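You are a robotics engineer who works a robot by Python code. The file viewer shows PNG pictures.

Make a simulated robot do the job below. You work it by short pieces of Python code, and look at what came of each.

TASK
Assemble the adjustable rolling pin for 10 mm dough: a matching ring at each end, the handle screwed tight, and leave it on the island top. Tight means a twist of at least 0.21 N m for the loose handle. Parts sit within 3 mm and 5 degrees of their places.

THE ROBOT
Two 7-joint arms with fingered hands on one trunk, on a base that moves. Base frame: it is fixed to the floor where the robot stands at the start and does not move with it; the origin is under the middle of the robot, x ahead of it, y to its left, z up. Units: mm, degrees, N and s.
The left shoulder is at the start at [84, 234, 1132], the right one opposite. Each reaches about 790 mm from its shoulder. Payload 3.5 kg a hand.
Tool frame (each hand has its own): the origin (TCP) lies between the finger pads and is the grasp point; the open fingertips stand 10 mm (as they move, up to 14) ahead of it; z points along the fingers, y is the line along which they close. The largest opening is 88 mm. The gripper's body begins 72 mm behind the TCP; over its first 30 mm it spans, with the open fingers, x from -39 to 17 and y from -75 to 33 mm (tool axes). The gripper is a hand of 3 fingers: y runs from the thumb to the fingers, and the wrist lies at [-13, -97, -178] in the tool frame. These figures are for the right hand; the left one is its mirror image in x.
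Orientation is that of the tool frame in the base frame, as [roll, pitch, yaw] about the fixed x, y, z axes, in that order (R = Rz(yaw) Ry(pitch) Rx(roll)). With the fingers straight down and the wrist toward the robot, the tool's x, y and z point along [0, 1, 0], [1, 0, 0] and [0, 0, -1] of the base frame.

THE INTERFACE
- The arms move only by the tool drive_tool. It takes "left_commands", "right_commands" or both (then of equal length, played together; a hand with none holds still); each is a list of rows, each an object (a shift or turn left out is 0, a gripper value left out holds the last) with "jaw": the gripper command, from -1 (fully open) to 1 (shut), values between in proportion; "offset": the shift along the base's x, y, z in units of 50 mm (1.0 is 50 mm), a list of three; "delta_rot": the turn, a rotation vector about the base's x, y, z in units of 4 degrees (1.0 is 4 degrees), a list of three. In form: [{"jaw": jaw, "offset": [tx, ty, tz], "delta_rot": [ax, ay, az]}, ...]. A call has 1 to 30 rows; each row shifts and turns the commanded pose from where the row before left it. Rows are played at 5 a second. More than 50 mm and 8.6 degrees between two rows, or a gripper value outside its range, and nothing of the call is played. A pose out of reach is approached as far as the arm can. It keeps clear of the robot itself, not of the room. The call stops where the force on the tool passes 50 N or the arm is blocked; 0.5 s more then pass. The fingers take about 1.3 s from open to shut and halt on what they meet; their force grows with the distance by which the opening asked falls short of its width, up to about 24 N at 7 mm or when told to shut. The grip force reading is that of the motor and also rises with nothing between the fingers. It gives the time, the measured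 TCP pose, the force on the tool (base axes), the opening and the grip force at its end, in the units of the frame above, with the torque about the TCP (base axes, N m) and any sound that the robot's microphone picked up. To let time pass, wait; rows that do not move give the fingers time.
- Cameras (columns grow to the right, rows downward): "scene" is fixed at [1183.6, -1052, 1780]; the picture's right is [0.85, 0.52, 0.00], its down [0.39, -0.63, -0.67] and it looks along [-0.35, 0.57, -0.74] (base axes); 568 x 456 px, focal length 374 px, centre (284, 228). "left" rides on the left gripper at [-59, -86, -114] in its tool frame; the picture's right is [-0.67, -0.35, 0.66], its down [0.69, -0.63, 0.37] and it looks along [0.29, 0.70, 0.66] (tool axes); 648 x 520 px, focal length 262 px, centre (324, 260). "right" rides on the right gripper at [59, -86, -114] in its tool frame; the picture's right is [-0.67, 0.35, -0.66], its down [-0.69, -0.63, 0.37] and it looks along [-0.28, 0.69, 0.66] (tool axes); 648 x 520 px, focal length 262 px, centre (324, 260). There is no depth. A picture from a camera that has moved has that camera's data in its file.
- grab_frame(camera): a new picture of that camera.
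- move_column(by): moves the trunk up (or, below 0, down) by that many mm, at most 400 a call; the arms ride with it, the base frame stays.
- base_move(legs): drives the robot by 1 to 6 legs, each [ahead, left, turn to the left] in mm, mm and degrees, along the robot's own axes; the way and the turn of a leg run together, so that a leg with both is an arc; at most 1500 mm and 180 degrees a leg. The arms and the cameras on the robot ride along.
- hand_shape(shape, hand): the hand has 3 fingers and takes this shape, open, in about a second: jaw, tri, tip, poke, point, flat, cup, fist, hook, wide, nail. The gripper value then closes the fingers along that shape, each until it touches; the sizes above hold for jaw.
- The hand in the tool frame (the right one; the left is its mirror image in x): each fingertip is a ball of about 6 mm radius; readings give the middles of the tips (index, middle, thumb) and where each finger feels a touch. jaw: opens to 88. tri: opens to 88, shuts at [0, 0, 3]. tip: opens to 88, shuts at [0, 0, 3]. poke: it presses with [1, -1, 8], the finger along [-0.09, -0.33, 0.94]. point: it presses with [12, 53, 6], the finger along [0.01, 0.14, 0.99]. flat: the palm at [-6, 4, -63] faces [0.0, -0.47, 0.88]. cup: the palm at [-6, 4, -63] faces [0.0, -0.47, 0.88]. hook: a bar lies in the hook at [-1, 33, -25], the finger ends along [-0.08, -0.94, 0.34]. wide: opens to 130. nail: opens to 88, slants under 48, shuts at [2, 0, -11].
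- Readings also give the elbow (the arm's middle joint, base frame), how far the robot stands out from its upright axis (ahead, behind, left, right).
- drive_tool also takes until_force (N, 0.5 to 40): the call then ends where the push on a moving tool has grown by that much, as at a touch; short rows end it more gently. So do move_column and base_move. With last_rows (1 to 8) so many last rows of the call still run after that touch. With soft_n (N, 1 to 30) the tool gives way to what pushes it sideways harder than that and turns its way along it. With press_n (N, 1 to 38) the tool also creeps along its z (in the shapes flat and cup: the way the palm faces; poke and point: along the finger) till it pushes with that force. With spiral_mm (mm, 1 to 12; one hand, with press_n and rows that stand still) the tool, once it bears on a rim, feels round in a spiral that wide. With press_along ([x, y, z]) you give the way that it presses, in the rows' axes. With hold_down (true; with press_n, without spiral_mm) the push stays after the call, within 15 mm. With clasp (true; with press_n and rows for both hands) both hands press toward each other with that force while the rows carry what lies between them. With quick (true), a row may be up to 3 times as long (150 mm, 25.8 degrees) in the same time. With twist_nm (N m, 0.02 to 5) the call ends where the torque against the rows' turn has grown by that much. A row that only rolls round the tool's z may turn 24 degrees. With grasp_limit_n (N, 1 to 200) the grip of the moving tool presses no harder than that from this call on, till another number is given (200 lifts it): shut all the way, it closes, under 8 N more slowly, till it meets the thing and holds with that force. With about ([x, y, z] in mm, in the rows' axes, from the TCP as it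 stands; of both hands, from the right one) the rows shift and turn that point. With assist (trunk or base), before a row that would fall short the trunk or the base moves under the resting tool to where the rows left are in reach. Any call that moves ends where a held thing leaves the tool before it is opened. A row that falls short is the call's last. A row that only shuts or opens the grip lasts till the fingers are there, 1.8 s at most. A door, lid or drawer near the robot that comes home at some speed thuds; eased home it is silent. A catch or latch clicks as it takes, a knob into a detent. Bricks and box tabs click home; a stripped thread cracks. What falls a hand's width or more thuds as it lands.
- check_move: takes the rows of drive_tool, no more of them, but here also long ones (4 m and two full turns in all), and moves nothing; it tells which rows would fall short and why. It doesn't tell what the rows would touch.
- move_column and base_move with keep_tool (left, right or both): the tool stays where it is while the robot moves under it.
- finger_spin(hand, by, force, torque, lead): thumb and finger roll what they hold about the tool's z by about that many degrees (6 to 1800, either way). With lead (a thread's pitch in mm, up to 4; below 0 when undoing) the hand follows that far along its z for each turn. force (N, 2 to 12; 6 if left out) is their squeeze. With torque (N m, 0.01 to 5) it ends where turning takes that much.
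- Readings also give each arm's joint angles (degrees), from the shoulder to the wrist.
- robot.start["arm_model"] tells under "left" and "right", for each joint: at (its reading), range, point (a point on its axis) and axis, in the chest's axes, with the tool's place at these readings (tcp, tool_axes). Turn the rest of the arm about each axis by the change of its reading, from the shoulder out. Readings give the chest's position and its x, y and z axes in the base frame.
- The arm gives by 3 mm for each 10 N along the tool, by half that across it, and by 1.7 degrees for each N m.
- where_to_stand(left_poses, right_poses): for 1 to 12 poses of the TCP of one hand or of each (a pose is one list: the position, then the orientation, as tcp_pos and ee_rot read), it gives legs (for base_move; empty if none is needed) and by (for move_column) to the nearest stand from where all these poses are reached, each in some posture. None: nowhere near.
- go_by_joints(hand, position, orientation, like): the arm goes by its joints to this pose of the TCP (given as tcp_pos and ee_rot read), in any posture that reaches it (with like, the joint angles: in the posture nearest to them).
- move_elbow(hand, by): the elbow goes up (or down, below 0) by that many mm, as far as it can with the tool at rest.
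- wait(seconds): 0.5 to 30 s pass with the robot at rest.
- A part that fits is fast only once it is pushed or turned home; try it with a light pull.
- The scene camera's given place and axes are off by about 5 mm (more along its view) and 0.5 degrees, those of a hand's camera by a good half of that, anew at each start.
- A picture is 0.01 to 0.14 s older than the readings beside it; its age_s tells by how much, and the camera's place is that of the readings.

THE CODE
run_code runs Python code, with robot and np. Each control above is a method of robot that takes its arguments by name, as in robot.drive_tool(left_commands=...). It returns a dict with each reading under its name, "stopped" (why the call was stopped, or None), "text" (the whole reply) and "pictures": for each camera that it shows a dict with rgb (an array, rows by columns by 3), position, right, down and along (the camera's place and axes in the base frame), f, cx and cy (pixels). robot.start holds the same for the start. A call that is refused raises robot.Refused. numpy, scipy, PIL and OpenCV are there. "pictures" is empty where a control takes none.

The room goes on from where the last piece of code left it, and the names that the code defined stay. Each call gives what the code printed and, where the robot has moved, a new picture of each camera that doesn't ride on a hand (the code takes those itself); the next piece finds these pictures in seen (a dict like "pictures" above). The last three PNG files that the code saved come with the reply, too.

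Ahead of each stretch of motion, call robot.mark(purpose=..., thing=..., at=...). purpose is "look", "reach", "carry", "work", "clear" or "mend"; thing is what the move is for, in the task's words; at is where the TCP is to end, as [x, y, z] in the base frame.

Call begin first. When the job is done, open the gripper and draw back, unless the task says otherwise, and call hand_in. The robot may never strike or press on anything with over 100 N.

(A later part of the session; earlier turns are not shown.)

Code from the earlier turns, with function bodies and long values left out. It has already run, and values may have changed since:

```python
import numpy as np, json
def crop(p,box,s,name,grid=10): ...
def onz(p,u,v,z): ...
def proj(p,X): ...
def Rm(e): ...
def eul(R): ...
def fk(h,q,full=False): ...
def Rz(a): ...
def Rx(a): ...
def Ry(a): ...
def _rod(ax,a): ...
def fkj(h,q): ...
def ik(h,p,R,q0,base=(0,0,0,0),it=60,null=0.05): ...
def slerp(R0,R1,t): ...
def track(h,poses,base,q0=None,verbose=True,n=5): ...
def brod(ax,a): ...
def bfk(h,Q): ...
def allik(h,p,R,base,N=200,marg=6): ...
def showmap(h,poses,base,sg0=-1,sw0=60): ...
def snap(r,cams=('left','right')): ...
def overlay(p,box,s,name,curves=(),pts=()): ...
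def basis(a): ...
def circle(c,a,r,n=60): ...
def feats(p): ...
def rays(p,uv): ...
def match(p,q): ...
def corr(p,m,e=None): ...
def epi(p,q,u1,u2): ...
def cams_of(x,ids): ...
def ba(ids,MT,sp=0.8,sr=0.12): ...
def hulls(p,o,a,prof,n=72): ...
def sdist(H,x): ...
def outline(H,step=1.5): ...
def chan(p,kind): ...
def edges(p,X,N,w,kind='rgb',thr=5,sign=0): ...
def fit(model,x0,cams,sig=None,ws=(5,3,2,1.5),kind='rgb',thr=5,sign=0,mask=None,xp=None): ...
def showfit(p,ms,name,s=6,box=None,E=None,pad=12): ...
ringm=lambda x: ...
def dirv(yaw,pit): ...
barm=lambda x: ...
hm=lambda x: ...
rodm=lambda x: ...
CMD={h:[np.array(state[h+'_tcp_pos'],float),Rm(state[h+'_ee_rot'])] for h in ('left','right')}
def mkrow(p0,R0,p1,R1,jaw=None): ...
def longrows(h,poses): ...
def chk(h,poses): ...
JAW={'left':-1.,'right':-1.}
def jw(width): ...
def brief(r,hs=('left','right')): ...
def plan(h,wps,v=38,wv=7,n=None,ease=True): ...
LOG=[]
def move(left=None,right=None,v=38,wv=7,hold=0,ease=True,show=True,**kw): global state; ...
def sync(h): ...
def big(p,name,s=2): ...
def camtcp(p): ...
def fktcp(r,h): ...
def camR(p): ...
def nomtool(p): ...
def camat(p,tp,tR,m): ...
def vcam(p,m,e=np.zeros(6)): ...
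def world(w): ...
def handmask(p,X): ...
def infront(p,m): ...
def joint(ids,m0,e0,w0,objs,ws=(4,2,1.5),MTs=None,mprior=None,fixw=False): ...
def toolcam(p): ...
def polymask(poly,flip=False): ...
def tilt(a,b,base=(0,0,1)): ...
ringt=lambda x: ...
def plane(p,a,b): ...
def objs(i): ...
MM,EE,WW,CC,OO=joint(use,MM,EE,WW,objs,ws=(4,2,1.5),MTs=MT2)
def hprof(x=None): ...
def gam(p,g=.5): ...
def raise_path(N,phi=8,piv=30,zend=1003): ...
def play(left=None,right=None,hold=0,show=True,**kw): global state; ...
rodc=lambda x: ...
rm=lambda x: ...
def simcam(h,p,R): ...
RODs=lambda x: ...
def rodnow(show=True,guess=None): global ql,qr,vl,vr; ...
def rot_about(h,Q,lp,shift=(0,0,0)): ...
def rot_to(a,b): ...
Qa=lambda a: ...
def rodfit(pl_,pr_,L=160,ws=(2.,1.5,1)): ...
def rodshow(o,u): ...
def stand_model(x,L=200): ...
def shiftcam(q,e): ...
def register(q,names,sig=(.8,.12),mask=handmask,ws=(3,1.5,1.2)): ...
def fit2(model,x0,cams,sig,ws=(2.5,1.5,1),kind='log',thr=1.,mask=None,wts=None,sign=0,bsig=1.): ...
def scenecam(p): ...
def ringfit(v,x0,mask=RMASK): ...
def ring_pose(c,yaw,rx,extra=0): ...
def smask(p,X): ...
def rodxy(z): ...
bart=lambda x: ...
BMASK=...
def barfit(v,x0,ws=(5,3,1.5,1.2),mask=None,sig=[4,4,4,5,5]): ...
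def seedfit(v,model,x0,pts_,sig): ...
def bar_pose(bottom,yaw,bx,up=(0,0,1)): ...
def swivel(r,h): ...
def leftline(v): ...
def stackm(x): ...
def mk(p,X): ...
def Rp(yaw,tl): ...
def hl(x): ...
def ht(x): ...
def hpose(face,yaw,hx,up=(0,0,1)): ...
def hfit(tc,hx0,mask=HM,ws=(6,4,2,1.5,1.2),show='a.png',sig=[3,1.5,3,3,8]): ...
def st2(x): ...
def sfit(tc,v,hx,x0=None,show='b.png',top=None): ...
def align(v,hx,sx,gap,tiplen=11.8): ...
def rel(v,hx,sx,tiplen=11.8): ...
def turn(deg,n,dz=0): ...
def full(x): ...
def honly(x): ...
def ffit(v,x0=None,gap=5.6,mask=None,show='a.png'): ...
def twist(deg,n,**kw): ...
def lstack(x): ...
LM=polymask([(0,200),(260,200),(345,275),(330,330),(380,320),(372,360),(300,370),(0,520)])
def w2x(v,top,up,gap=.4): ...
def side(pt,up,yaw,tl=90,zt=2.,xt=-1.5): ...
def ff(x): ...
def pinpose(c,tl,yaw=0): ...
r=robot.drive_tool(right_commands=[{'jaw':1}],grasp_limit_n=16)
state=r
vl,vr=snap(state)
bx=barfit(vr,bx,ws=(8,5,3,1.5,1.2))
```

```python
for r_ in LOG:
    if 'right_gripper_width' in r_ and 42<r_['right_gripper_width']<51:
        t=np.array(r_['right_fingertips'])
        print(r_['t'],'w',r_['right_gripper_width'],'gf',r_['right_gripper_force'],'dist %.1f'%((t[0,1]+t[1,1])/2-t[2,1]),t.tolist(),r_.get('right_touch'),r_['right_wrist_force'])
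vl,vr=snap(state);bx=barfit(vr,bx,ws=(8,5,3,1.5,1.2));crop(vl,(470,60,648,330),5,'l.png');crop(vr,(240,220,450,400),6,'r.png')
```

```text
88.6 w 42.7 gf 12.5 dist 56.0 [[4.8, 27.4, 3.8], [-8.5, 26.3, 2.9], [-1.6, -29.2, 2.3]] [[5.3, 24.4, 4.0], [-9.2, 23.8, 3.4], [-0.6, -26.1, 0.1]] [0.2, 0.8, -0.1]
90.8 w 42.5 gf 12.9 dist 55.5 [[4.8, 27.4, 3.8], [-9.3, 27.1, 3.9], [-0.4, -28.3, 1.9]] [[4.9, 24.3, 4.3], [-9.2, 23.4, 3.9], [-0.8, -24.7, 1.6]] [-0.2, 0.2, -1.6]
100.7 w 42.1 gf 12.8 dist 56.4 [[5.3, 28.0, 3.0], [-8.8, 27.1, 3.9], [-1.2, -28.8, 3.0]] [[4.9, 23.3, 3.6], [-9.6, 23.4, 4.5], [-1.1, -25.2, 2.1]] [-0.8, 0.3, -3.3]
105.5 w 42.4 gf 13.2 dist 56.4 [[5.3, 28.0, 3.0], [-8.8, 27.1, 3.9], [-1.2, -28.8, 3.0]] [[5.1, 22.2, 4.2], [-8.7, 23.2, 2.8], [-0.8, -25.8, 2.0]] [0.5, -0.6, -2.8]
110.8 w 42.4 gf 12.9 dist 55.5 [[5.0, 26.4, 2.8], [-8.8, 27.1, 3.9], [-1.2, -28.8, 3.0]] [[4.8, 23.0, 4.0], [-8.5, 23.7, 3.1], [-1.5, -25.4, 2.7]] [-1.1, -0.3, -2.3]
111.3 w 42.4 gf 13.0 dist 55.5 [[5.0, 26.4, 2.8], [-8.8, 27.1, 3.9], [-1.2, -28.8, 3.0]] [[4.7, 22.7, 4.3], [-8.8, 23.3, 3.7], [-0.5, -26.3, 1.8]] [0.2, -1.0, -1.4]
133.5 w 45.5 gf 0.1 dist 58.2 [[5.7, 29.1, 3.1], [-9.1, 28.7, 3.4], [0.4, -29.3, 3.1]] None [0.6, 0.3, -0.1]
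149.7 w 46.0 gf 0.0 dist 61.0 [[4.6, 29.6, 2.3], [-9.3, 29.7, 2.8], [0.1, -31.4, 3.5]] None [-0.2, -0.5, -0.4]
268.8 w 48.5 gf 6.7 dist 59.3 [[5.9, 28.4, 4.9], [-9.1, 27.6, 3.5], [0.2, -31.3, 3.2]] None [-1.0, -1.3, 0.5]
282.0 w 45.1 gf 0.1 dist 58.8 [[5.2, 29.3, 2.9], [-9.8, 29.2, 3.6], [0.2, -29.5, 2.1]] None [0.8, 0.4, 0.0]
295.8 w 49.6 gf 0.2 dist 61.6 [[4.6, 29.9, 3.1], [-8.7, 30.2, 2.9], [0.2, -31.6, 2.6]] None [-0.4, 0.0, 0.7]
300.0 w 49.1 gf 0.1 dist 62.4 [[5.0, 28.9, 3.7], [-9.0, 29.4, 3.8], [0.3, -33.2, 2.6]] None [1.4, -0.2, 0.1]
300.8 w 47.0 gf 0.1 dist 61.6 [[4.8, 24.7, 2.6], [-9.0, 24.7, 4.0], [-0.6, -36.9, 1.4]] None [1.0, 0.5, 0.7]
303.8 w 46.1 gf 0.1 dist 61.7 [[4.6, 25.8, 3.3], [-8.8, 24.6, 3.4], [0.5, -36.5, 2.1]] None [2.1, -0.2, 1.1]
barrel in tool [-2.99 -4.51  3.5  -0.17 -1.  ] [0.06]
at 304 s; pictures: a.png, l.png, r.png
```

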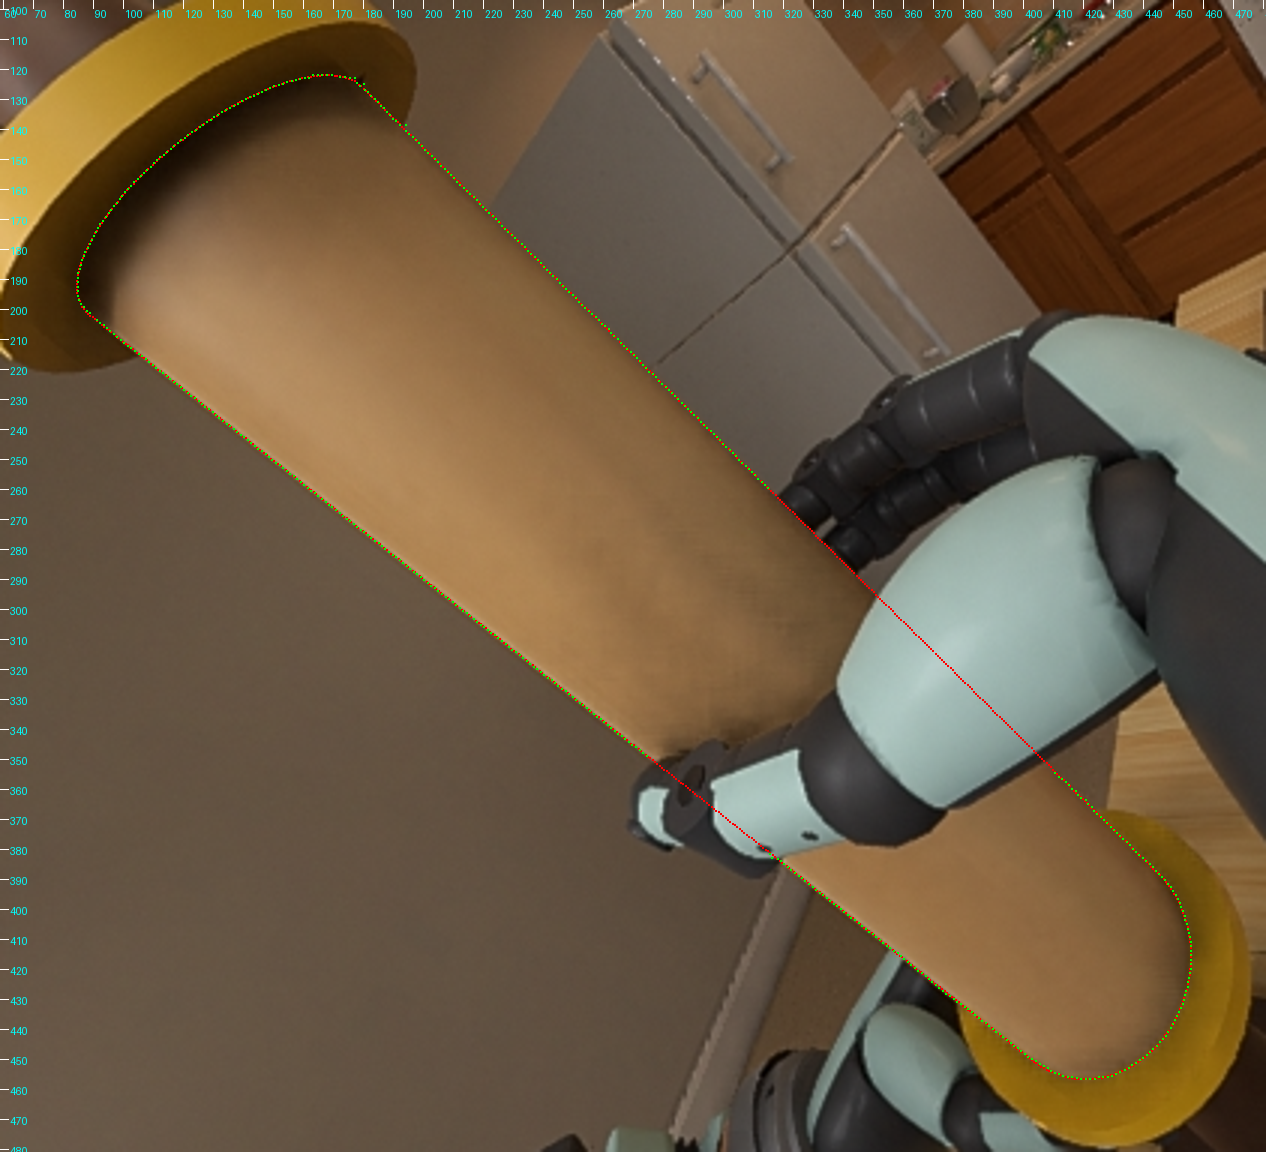

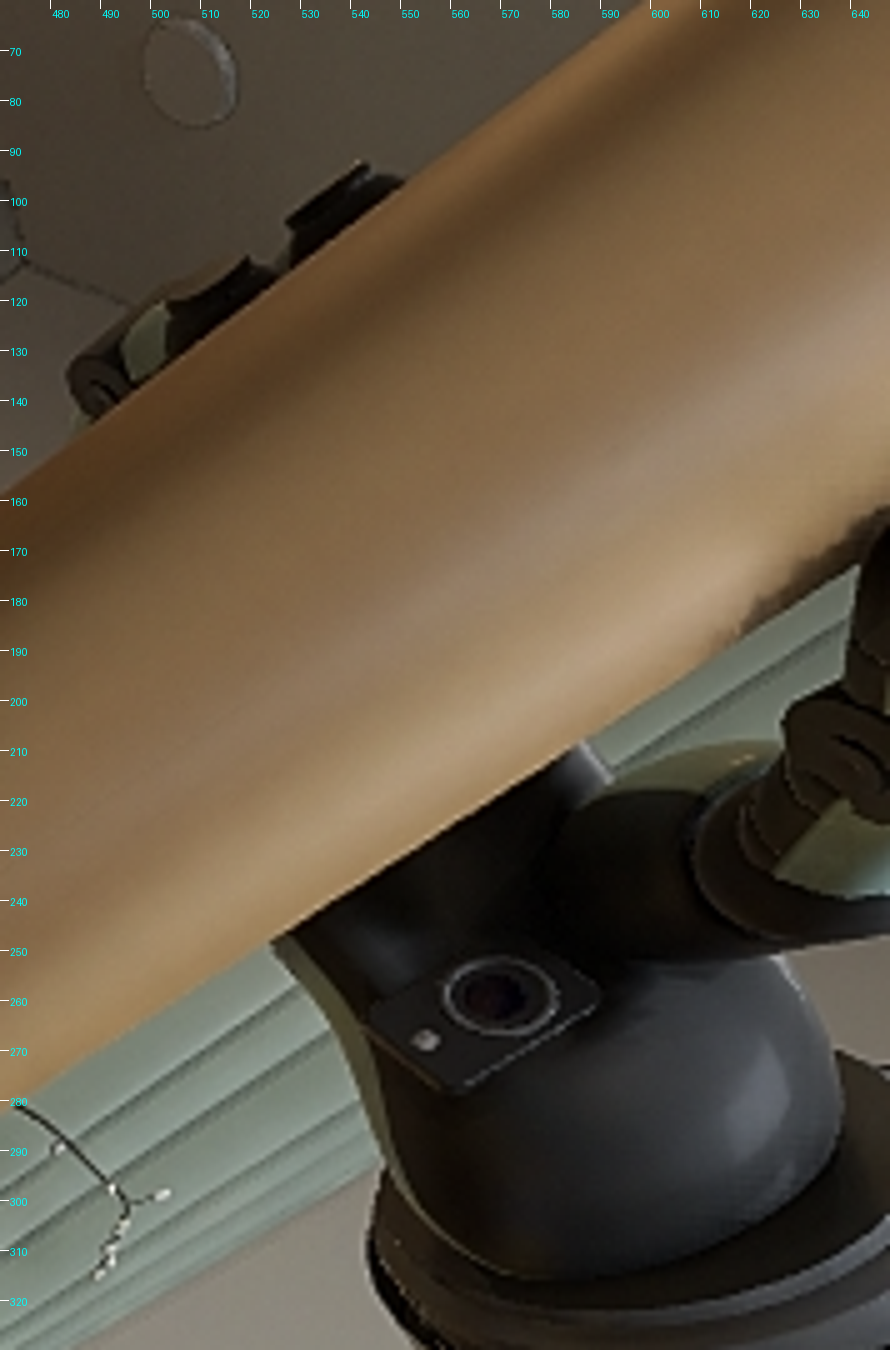

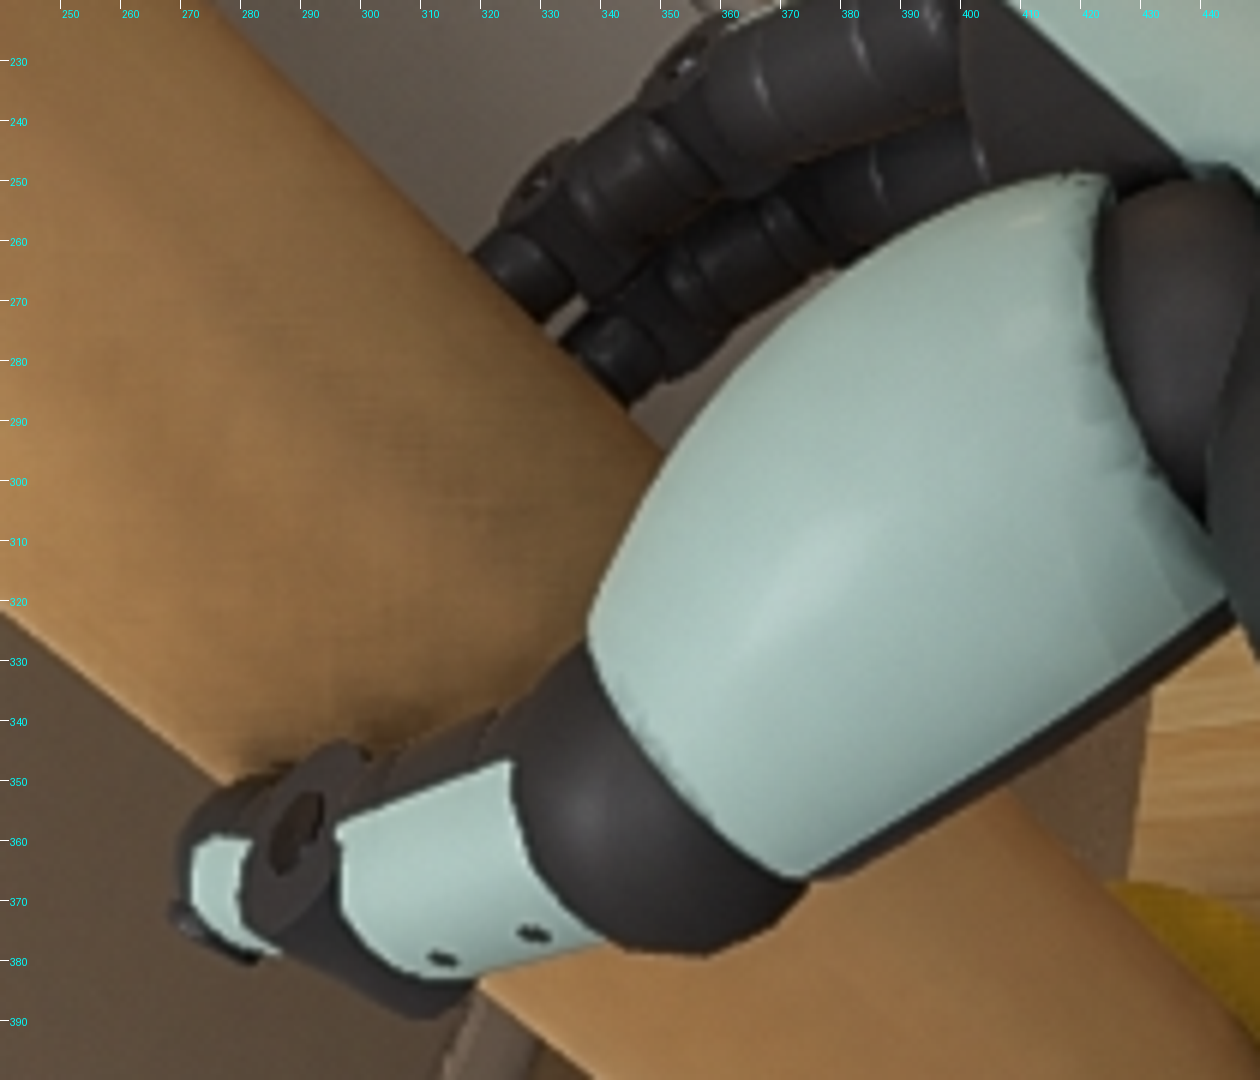

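```python
r=robot.drive_tool(right_commands=[{'jaw':jw(41)}]*2,grasp_limit_n=16);state=r;LOG.append(r);JAW['right']=jw(41);brief(r)
vl,vr=snap(state);bx=barfit(vr,bx,ws=(10,6,3,1.5,1.2))
```

```text
t 304.7 stopped: None
  left p [725.5, 323.9, 987.8] rot [-20.4, 82.6, -108.7] F [-0.1, 3.0, 0.0] T [-0.04, -0.02, 0.01] w 21.2 gf 14.6 
    q [16.4, 17.9, -18.7, 79.3, 132.8, -37.8, 4.7] cmd [725.5 325.  985.6] tips [[-5.3, 15.1, 3.5], [8.7, 16.6, 1.8], [-0.4, -20.4, 2.8]]
  right p [726.0, 316.3, 1132.7] rot [154.9, -89.7, 121.0] F [-0.5, -1.8, 0.6] T [0.0, -0.04, -0.01] w 41.2 gf 5.2 
    q [42.8, 31.4, -45.7, 95.7, 79.9, -12.3, 67.8] cmd [ 726.1   316.51 1131.03] tips [[4.4, 23.9, 2.8], [-10.2, 23.2, 4.1], [-0.3, -33.9, 3.2]]
  >> left_mean force: [-0.52, 2.04, -0.36] | left_touch: [[-5.6, 11.8, 3.6], [8.1, 12.2, 2.4], [-0.3, -16.2, 2.9]] | right_mean force: [0.71, -0.73, 0.65] | right_touch: [[5.2, 19.2, 3.3], -, -] | right joints allow a turn about the tool's z of: [120.0, 0.0]
barrel in tool [-0.25 -4.24  5.39 -0.24 -0.97] [0.12]
at 305 s; pictures: scene, a.png
```

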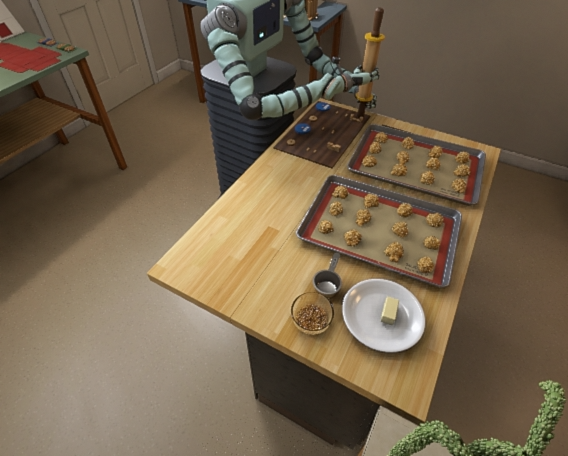

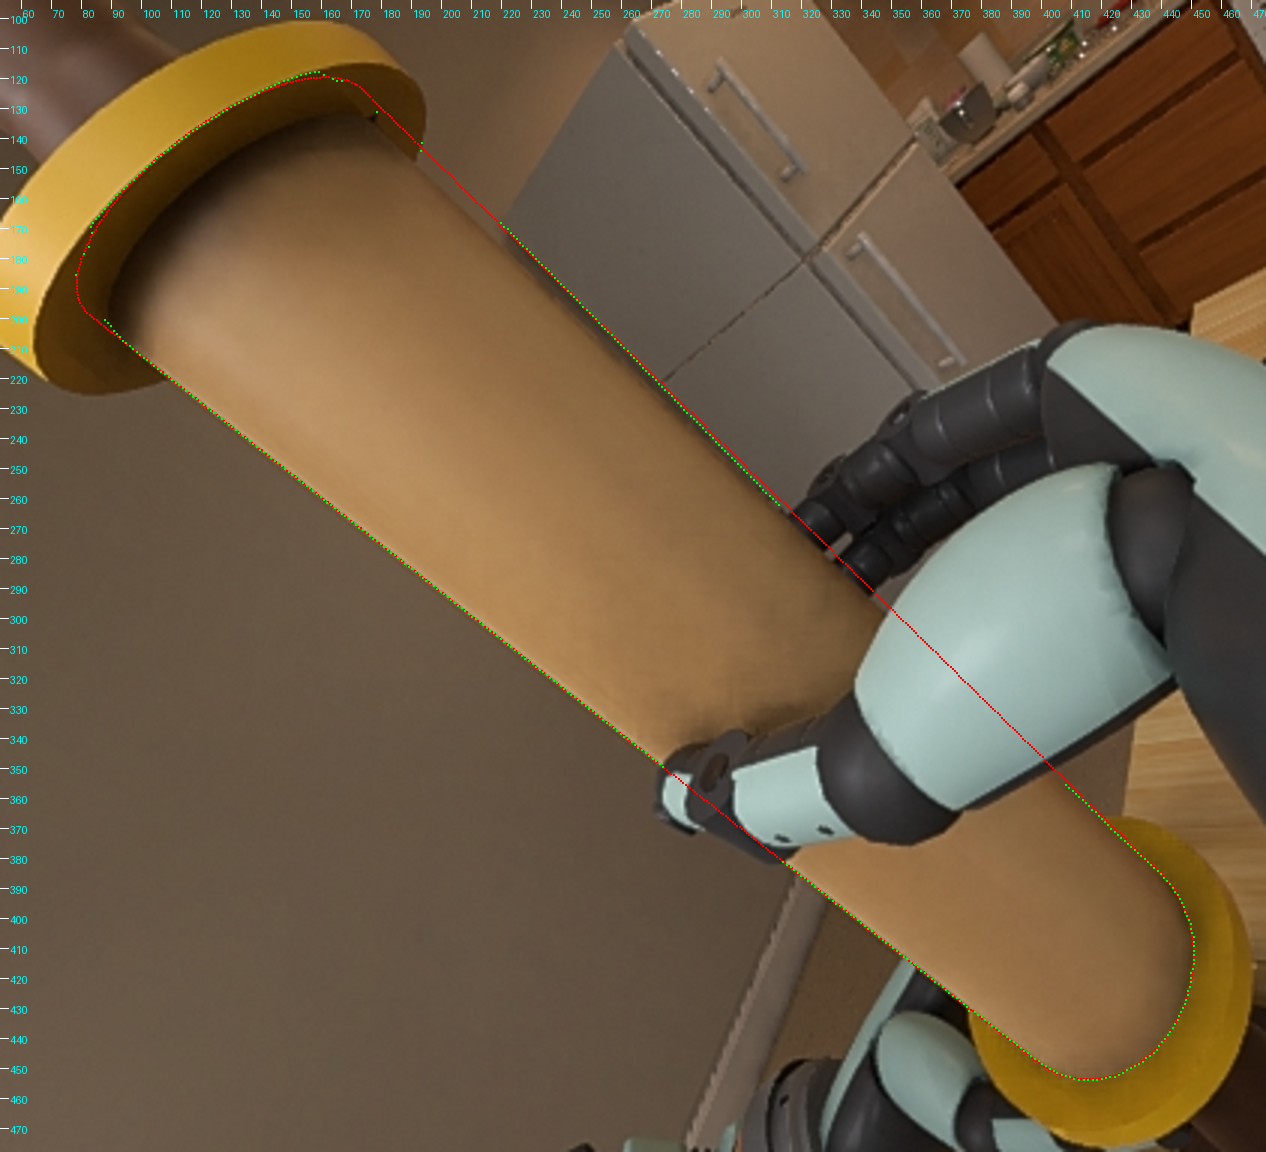

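```python
vl,vr=snap(state)
def pinfit(v,x0,mask,ws=(6,4,2,1.5,1.2),show='a.png'):
    m=lambda x:(bart(x)[0],bart(x)[1],[(-117,35),(-110,35),(-110,25),(110,25),(110,35),(117,35)])
    x,res,E=fit(m,x0,[toolcam(v)],sig=[4,4,4,5,5],ws=ws,thr=2.,mask=mask);print('pin in tool',x,res)
    if show: showfit(toolcam(v),[m(x)],show,E=E[0],s=4,pad=15)
    return x
px=pinfit(vr,np.array([-3,-5.5,4.5,-.2,-1.2]),BMASK)
cl=camat(vl,vl['tcp'],vl['R'],MM[:6]);c_,a_,_=bart(px);cw=vr['tcp']+vr['R']@c_;aw=vr['R']@a_;print(cw,aw)
lx,res,E=fit(lstack,np.r_[cw-aw*117,aw[:2]],[cl],sig=[3,3,3,.05,.05],ws=(6,4,3,1.5),mask=LM,thr=3);print(lx,res,lstack(lx)[1].tolist(),lx[:3]+lstack(lx)[1]*117)
```

```text
pin in tool [-2.28 -2.16  9.79 -1.41 -0.53] [0.16]
[ 722.85  325.81 1130.37] [-0.01  0.03  1.  ]
[ 722.62  321.75 1013.09   -0.01    0.04] [0.12] [-0.007620403396105737, 0.035490620028382734, 0.9993409555012152] [ 721.73  325.9  1130.01]
at 305 s; pictures: a.png
```

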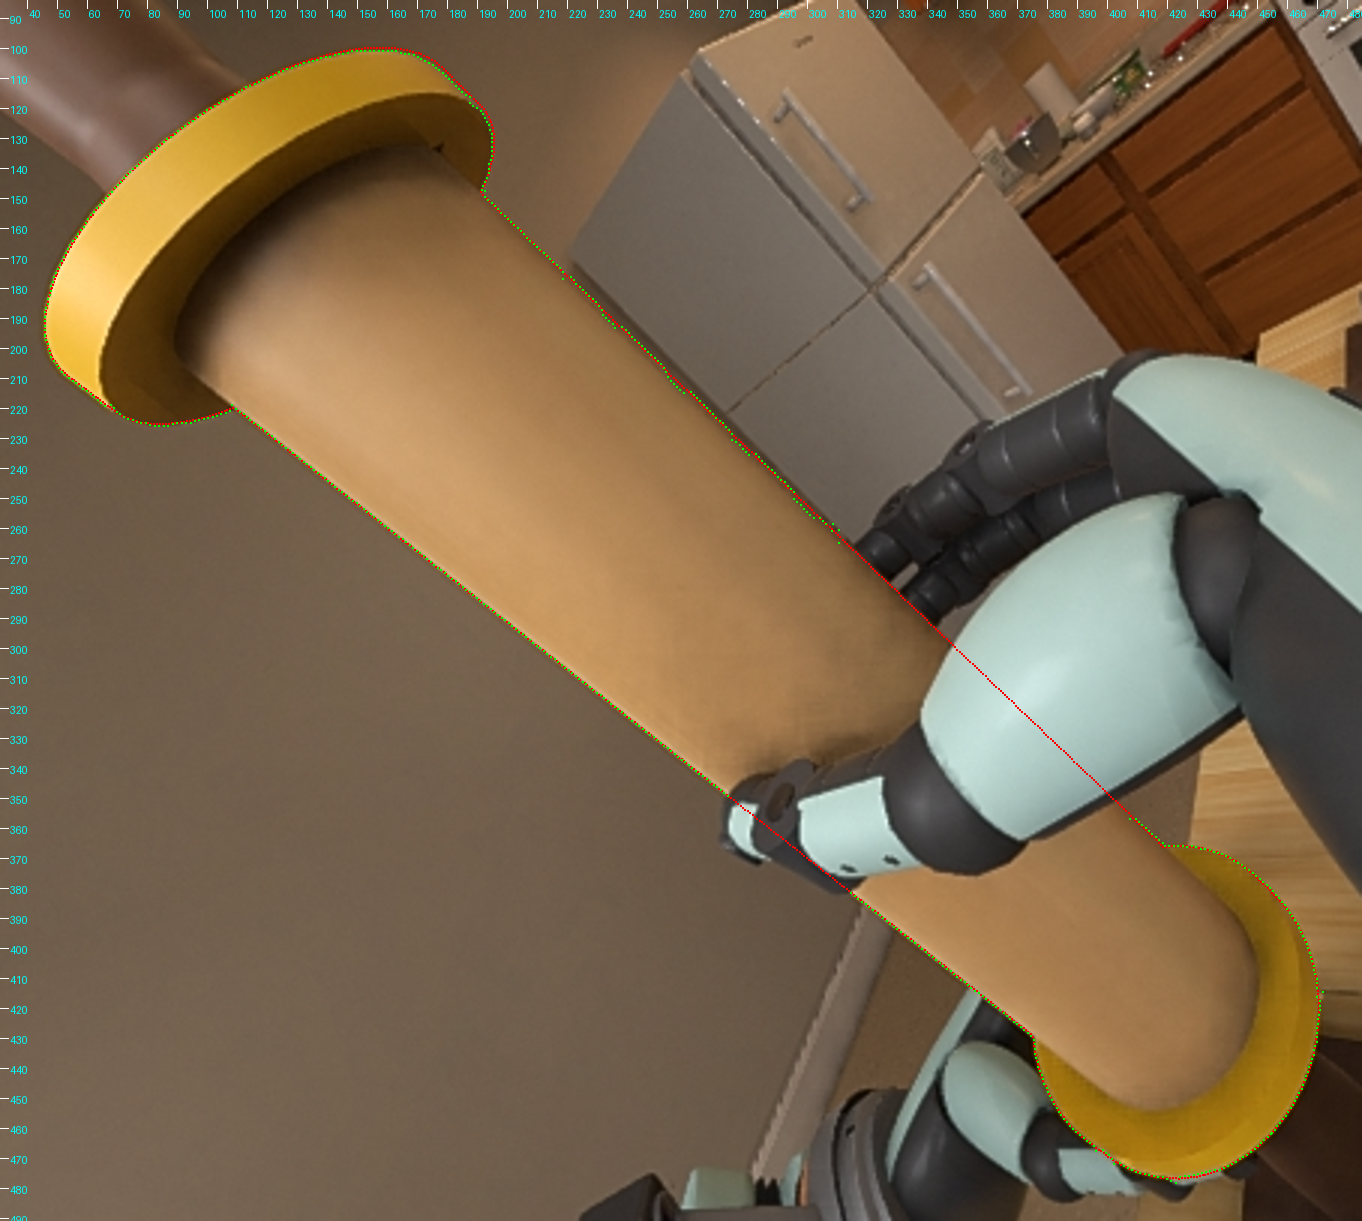

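```python
robot.mark(purpose='mend',thing='rolling pin',at=[725,323,1132])
r=robot.drive_tool(right_commands=[{'jaw':jw(68)}]);state=r;LOG.append(r);JAW['right']=jw(68);brief(r)
vl,vr=snap(state);px=pinfit(vr,np.array([-2.8,-1,5,-.5,-.2]),BMASK,ws=(10,6,4,2,1.5,1.2))
```

```text
t 305.6 stopped: None
  left p [725.8, 322.6, 987.6] rot [-20.4, 82.6, -108.9] F [0.3, -0.2, -1.4] T [-0.02, 0.02, 0.03] w 21.4 gf 13.8 
    q [16.4, 17.8, -18.8, 79.4, 132.7, -37.7, 4.8] cmd [725.5 325.  985.6] tips [[-5.3, 15.1, 3.5], [8.7, 16.6, 1.8], [-0.4, -20.4, 2.8]]
  right p [726.0, 316.1, 1132.7] rot [154.9, -89.7, 121.1] F [-0.3, -0.5, -0.4] T [-0.01, -0.02, -0.01] w 69.0 gf 0.0 
    q [42.8, 31.3, -45.7, 95.7, 79.9, -12.4, 67.8] cmd [ 726.1   316.51 1131.03] tips [[4.6, 40.5, 2.3], [-9.1, 39.3, 3.3], [-0.1, -41.5, 3.1]]
  >> left_mean force: [0.23, 1.34, -0.7] | left_touch: [[-5.2, 11.6, 2.8], [8.4, 11.6, 2.5], [-0.4, -16.3, 3.0]] | right_mean force: [0.09, -0.4, 0.26] | right joints allow a turn about the tool's z of: [120.0, 0.0]
pin in tool [-2.59 -1.53  3.25  0.58 -0.34] [0.14]
at 306 s; pictures: scene, a.png
```

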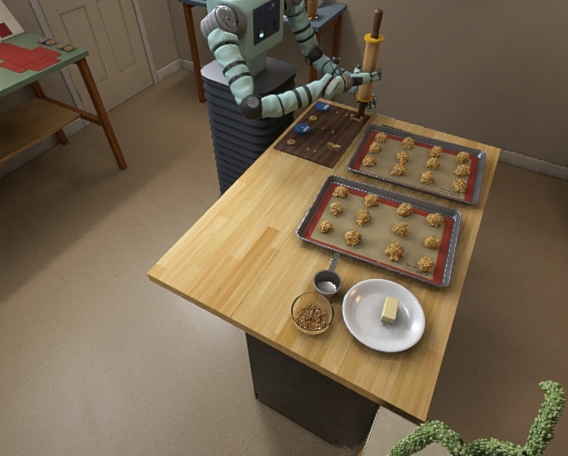

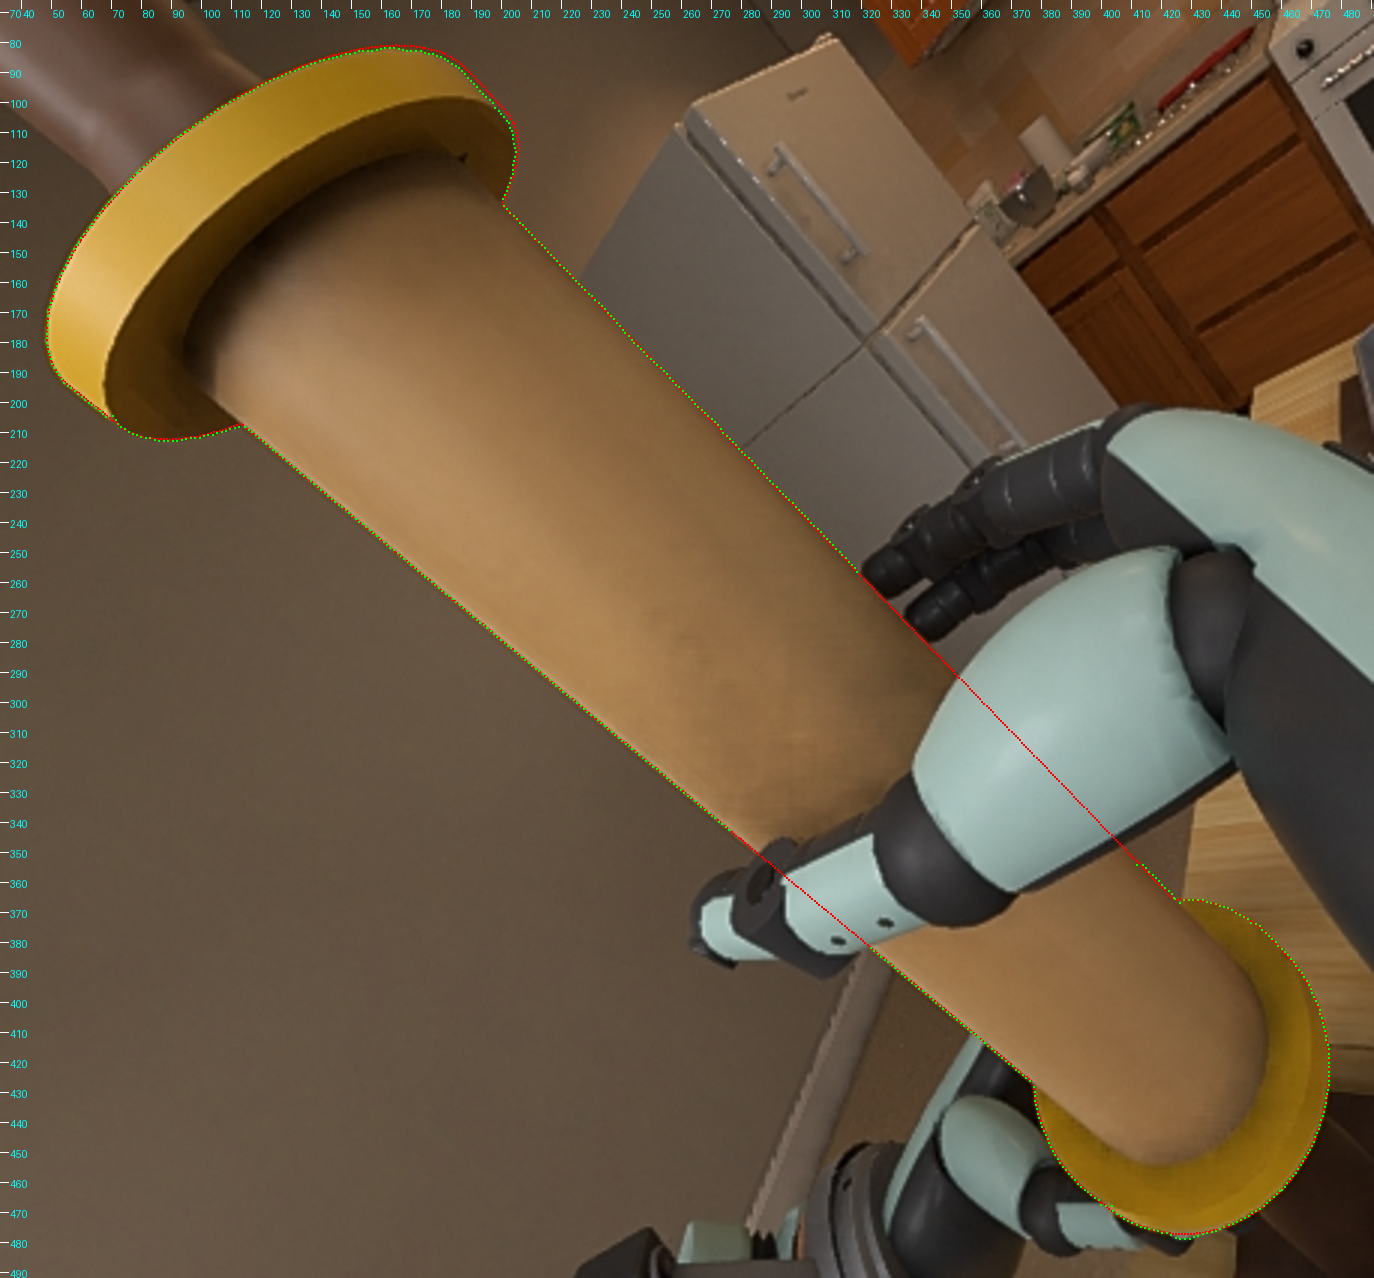

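```python
p,R=CMD['right'];tg=p+R@np.array([0,-1.8,5.5])
robot.mark(purpose='reach',thing='rolling pin',at=[float(v) for v in tg])
r=robot.drive_tool(right_commands=[mkrow(p,R,p*.5+tg*.5,R,jw(64)),mkrow(p*.5+tg*.5,R,tg,R,jw(60)),{'jaw':jw(58)},{'jaw':jw(38)},{'jaw':jw(38)}],grasp_limit_n=16);state=r;LOG.append(r);JAW['right']=jw(38);CMD['right']=[tg,R];brief(r)
vl,vr=snap(state);px=pinfit(vr,np.array([-2.6,0,-2.5,.5,-.3]),BMASK,ws=(12,8,4,2,1.5,1.2))
```

```text
t 307.5 stopped: None
  left p [725.6, 322.9, 987.7] rot [-20.4, 82.6, -108.9] F [-0.6, 0.3, -1.5] T [0.02, -0.07, 0.01] w 21.0 gf 14.2 
    q [16.4, 17.8, -18.8, 79.4, 132.7, -37.7, 4.8] cmd [725.5 325.  985.6] tips [[-4.5, 15.1, 4.3], [7.6, 17.0, 3.5], [-0.8, -19.7, 2.7]]
  right p [722.5, 321.8, 1132.3] rot [154.9, -89.7, 121.1] F [0.4, 0.0, -0.7] T [-0.02, 0.0, 0.0] w 47.0 gf 0.0 
    q [41.9, 29.6, -44.3, 95.9, 76.5, -14.1, 70.4] cmd [ 723.74  321.79 1131.01] tips [[5.4, 28.7, 3.2], [-9.1, 29.0, 4.2], [-0.2, -30.8, 3.0]]
  >> left_mean force: [-0.39, -0.39, -1.34] | left_touch: [[-3.5, 12.4, 3.0], [8.4, 13.1, 1.6], [-0.6, -17.2, 2.6]] | right_mean force: [0.06, -0.08, 0.18] | right_touch: [[5.3, 23.9, 2.0], -, -] | right joints allow a turn about the tool's z of: [130.0, 0.0]
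pin in tool [-2.87  0.88 -3.2   0.74 -0.27] [0.14]
at 308 s; pictures: scene, a.png
```

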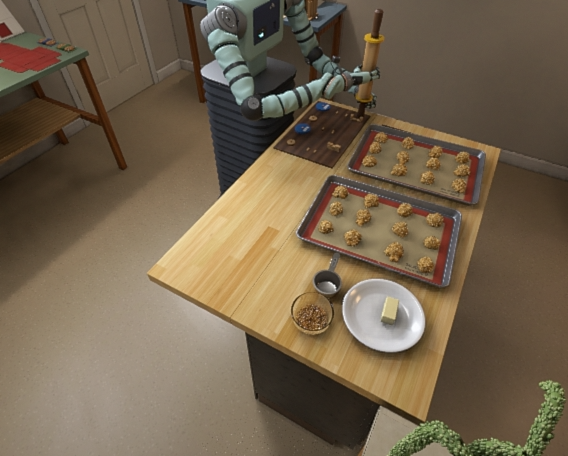

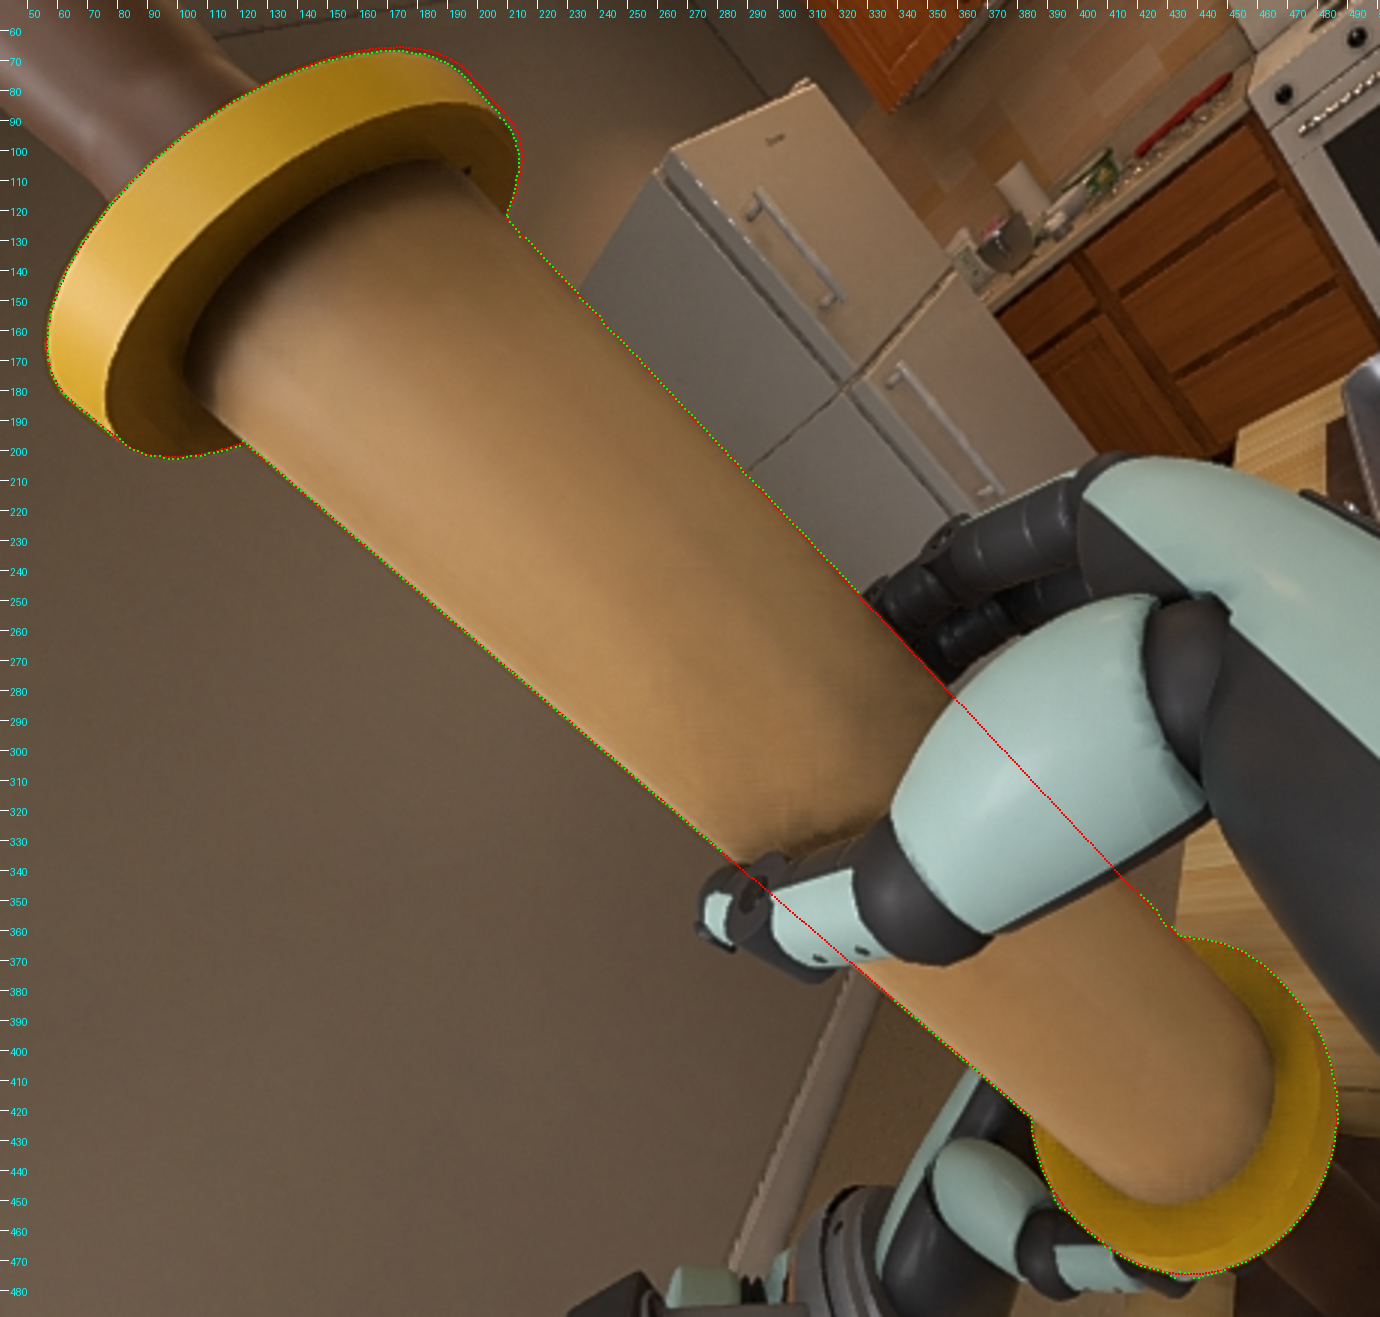

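```python
r=robot.drive_tool(right_commands=[{'jaw':jw(38)}]*4);state=r;LOG.append(r);brief(r)
vl,vr=snap(state);px=pinfit(vr,px,BMASK,ws=(12,8,4,2,1.5,1.2))
```

```text
t 308.5 stopped: None
  left p [725.6, 322.7, 987.7] rot [-19.9, 82.6, -108.4] F [0.1, 0.1, -0.9] T [0.03, -0.03, 0.02] w 21.1 gf 14.2 
    q [16.4, 17.8, -18.8, 79.3, 132.7, -37.7, 4.7] cmd [725.5 325.  985.6] tips [[-4.5, 15.1, 4.3], [7.6, 17.0, 3.5], [-0.8, -19.7, 2.7]]
  right p [722.4, 321.9, 1132.5] rot [154.9, -89.7, 121.1] F [0.1, 0.6, -0.7] T [-0.02, -0.01, 0.01] w 43.8 gf 16.0 
    q [41.9, 29.5, -44.3, 95.9, 76.4, -14.1, 70.4] cmd [ 723.74  321.79 1131.01] tips [[5.1, 27.1, 2.4], [-9.9, 28.5, 3.0], [-0.2, -28.6, 1.6]]
  >> left_mean force: [-0.64, -0.34, -0.92] | left_touch: [[-3.7, 11.7, 3.2], [7.8, 13.5, 2.0], [-0.3, -16.9, 2.0]] | right_mean force: [-0.02, -0.01, 0.16] | right_touch: [[5.2, 23.5, 2.3], -, -] | right joints allow a turn about the tool's z of: [130.0, 0.0]
pin in tool [-3.05  1.05 -4.39  0.99 -0.26] [0.13]
at 309 s; pictures: scene, a.png
```

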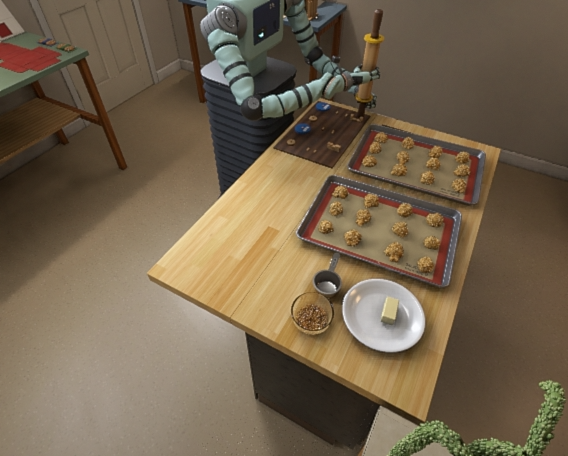

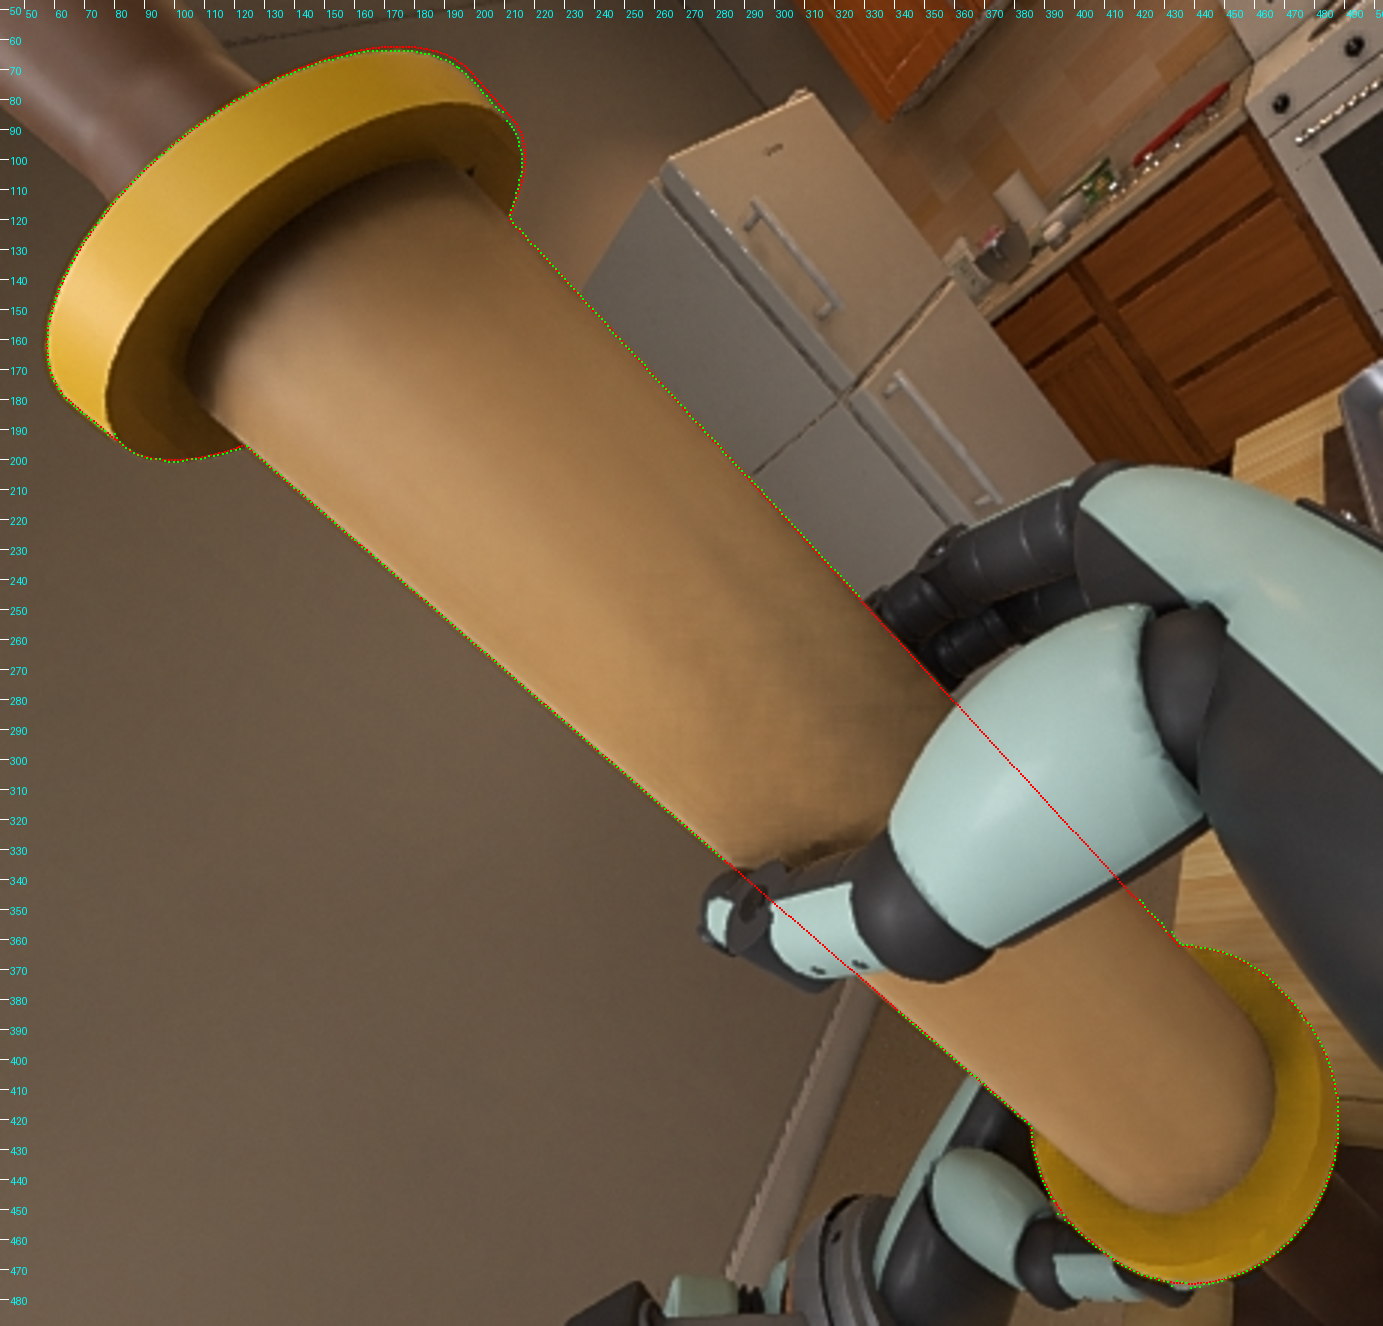

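```python
p,R=CMD['right']
robot.mark(purpose='work',thing='rolling pin',at=[float(v) for v in p+[0,0,6]])
JAW['right']=1
rows=[mkrow(p,R,p+[0,0,2],R,1)]*3+[{'jaw':1}]*3
r=robot.drive_tool(right_commands=rows,grasp_limit_n=18);state=r;LOG.append(r);CMD['right']=[p+[0,0,6],R];brief(r)
vl,vr=snap(state);px=pinfit(vr,px,BMASK,ws=(8,4,2,1.5,1.2))
```

```text
t 309.8 stopped: None
  left p [726.1, 323.0, 987.9] rot [-20.6, 82.6, -108.9] F [0.5, 0.6, 1.3] T [0.02, 0.0, 0.02] w 21.0 gf 14.6 
    q [16.4, 17.8, -18.8, 79.5, 132.6, -37.6, 4.8] cmd [725.5 325.  985.6] tips [[-3.3, 15.9, 4.1], [7.6, 17.0, 3.5], [-1.6, -20.0, 2.7]]
  right p [723.8, 321.9, 1135.2] rot [-151.6, -89.7, 67.5] F [-0.7, -0.4, -5.8] T [0.01, 0.09, -0.04] w 38.7 gf 18.0 
    q [41.5, 29.1, -43.0, 96.5, 74.7, -16.0, 72.8] cmd [ 723.74  321.79 1137.01] tips [[3.7, 26.5, 2.7], [-10.1, 23.8, 3.3], [-2.2, -27.6, 1.6]]
  >> left_mean force: [0.21, 0.0, 1.29] | left_touch: [[-4.3, 12.1, 3.6], [8.2, 12.7, 2.5], [-0.8, -16.4, 3.1]] | right_mean force: [-0.24, -0.45, -6.81] | right_touch: [[4.0, 24.1, 1.5], [-10.4, 23.5, 3.1], -] | right joints allow a turn about the tool's z of: [120.0, 0.0]
pin in tool [-5.84  2.2  -6.68  2.22 -0.26] [0.13]
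at 310 s; pictures: scene, a.png
```

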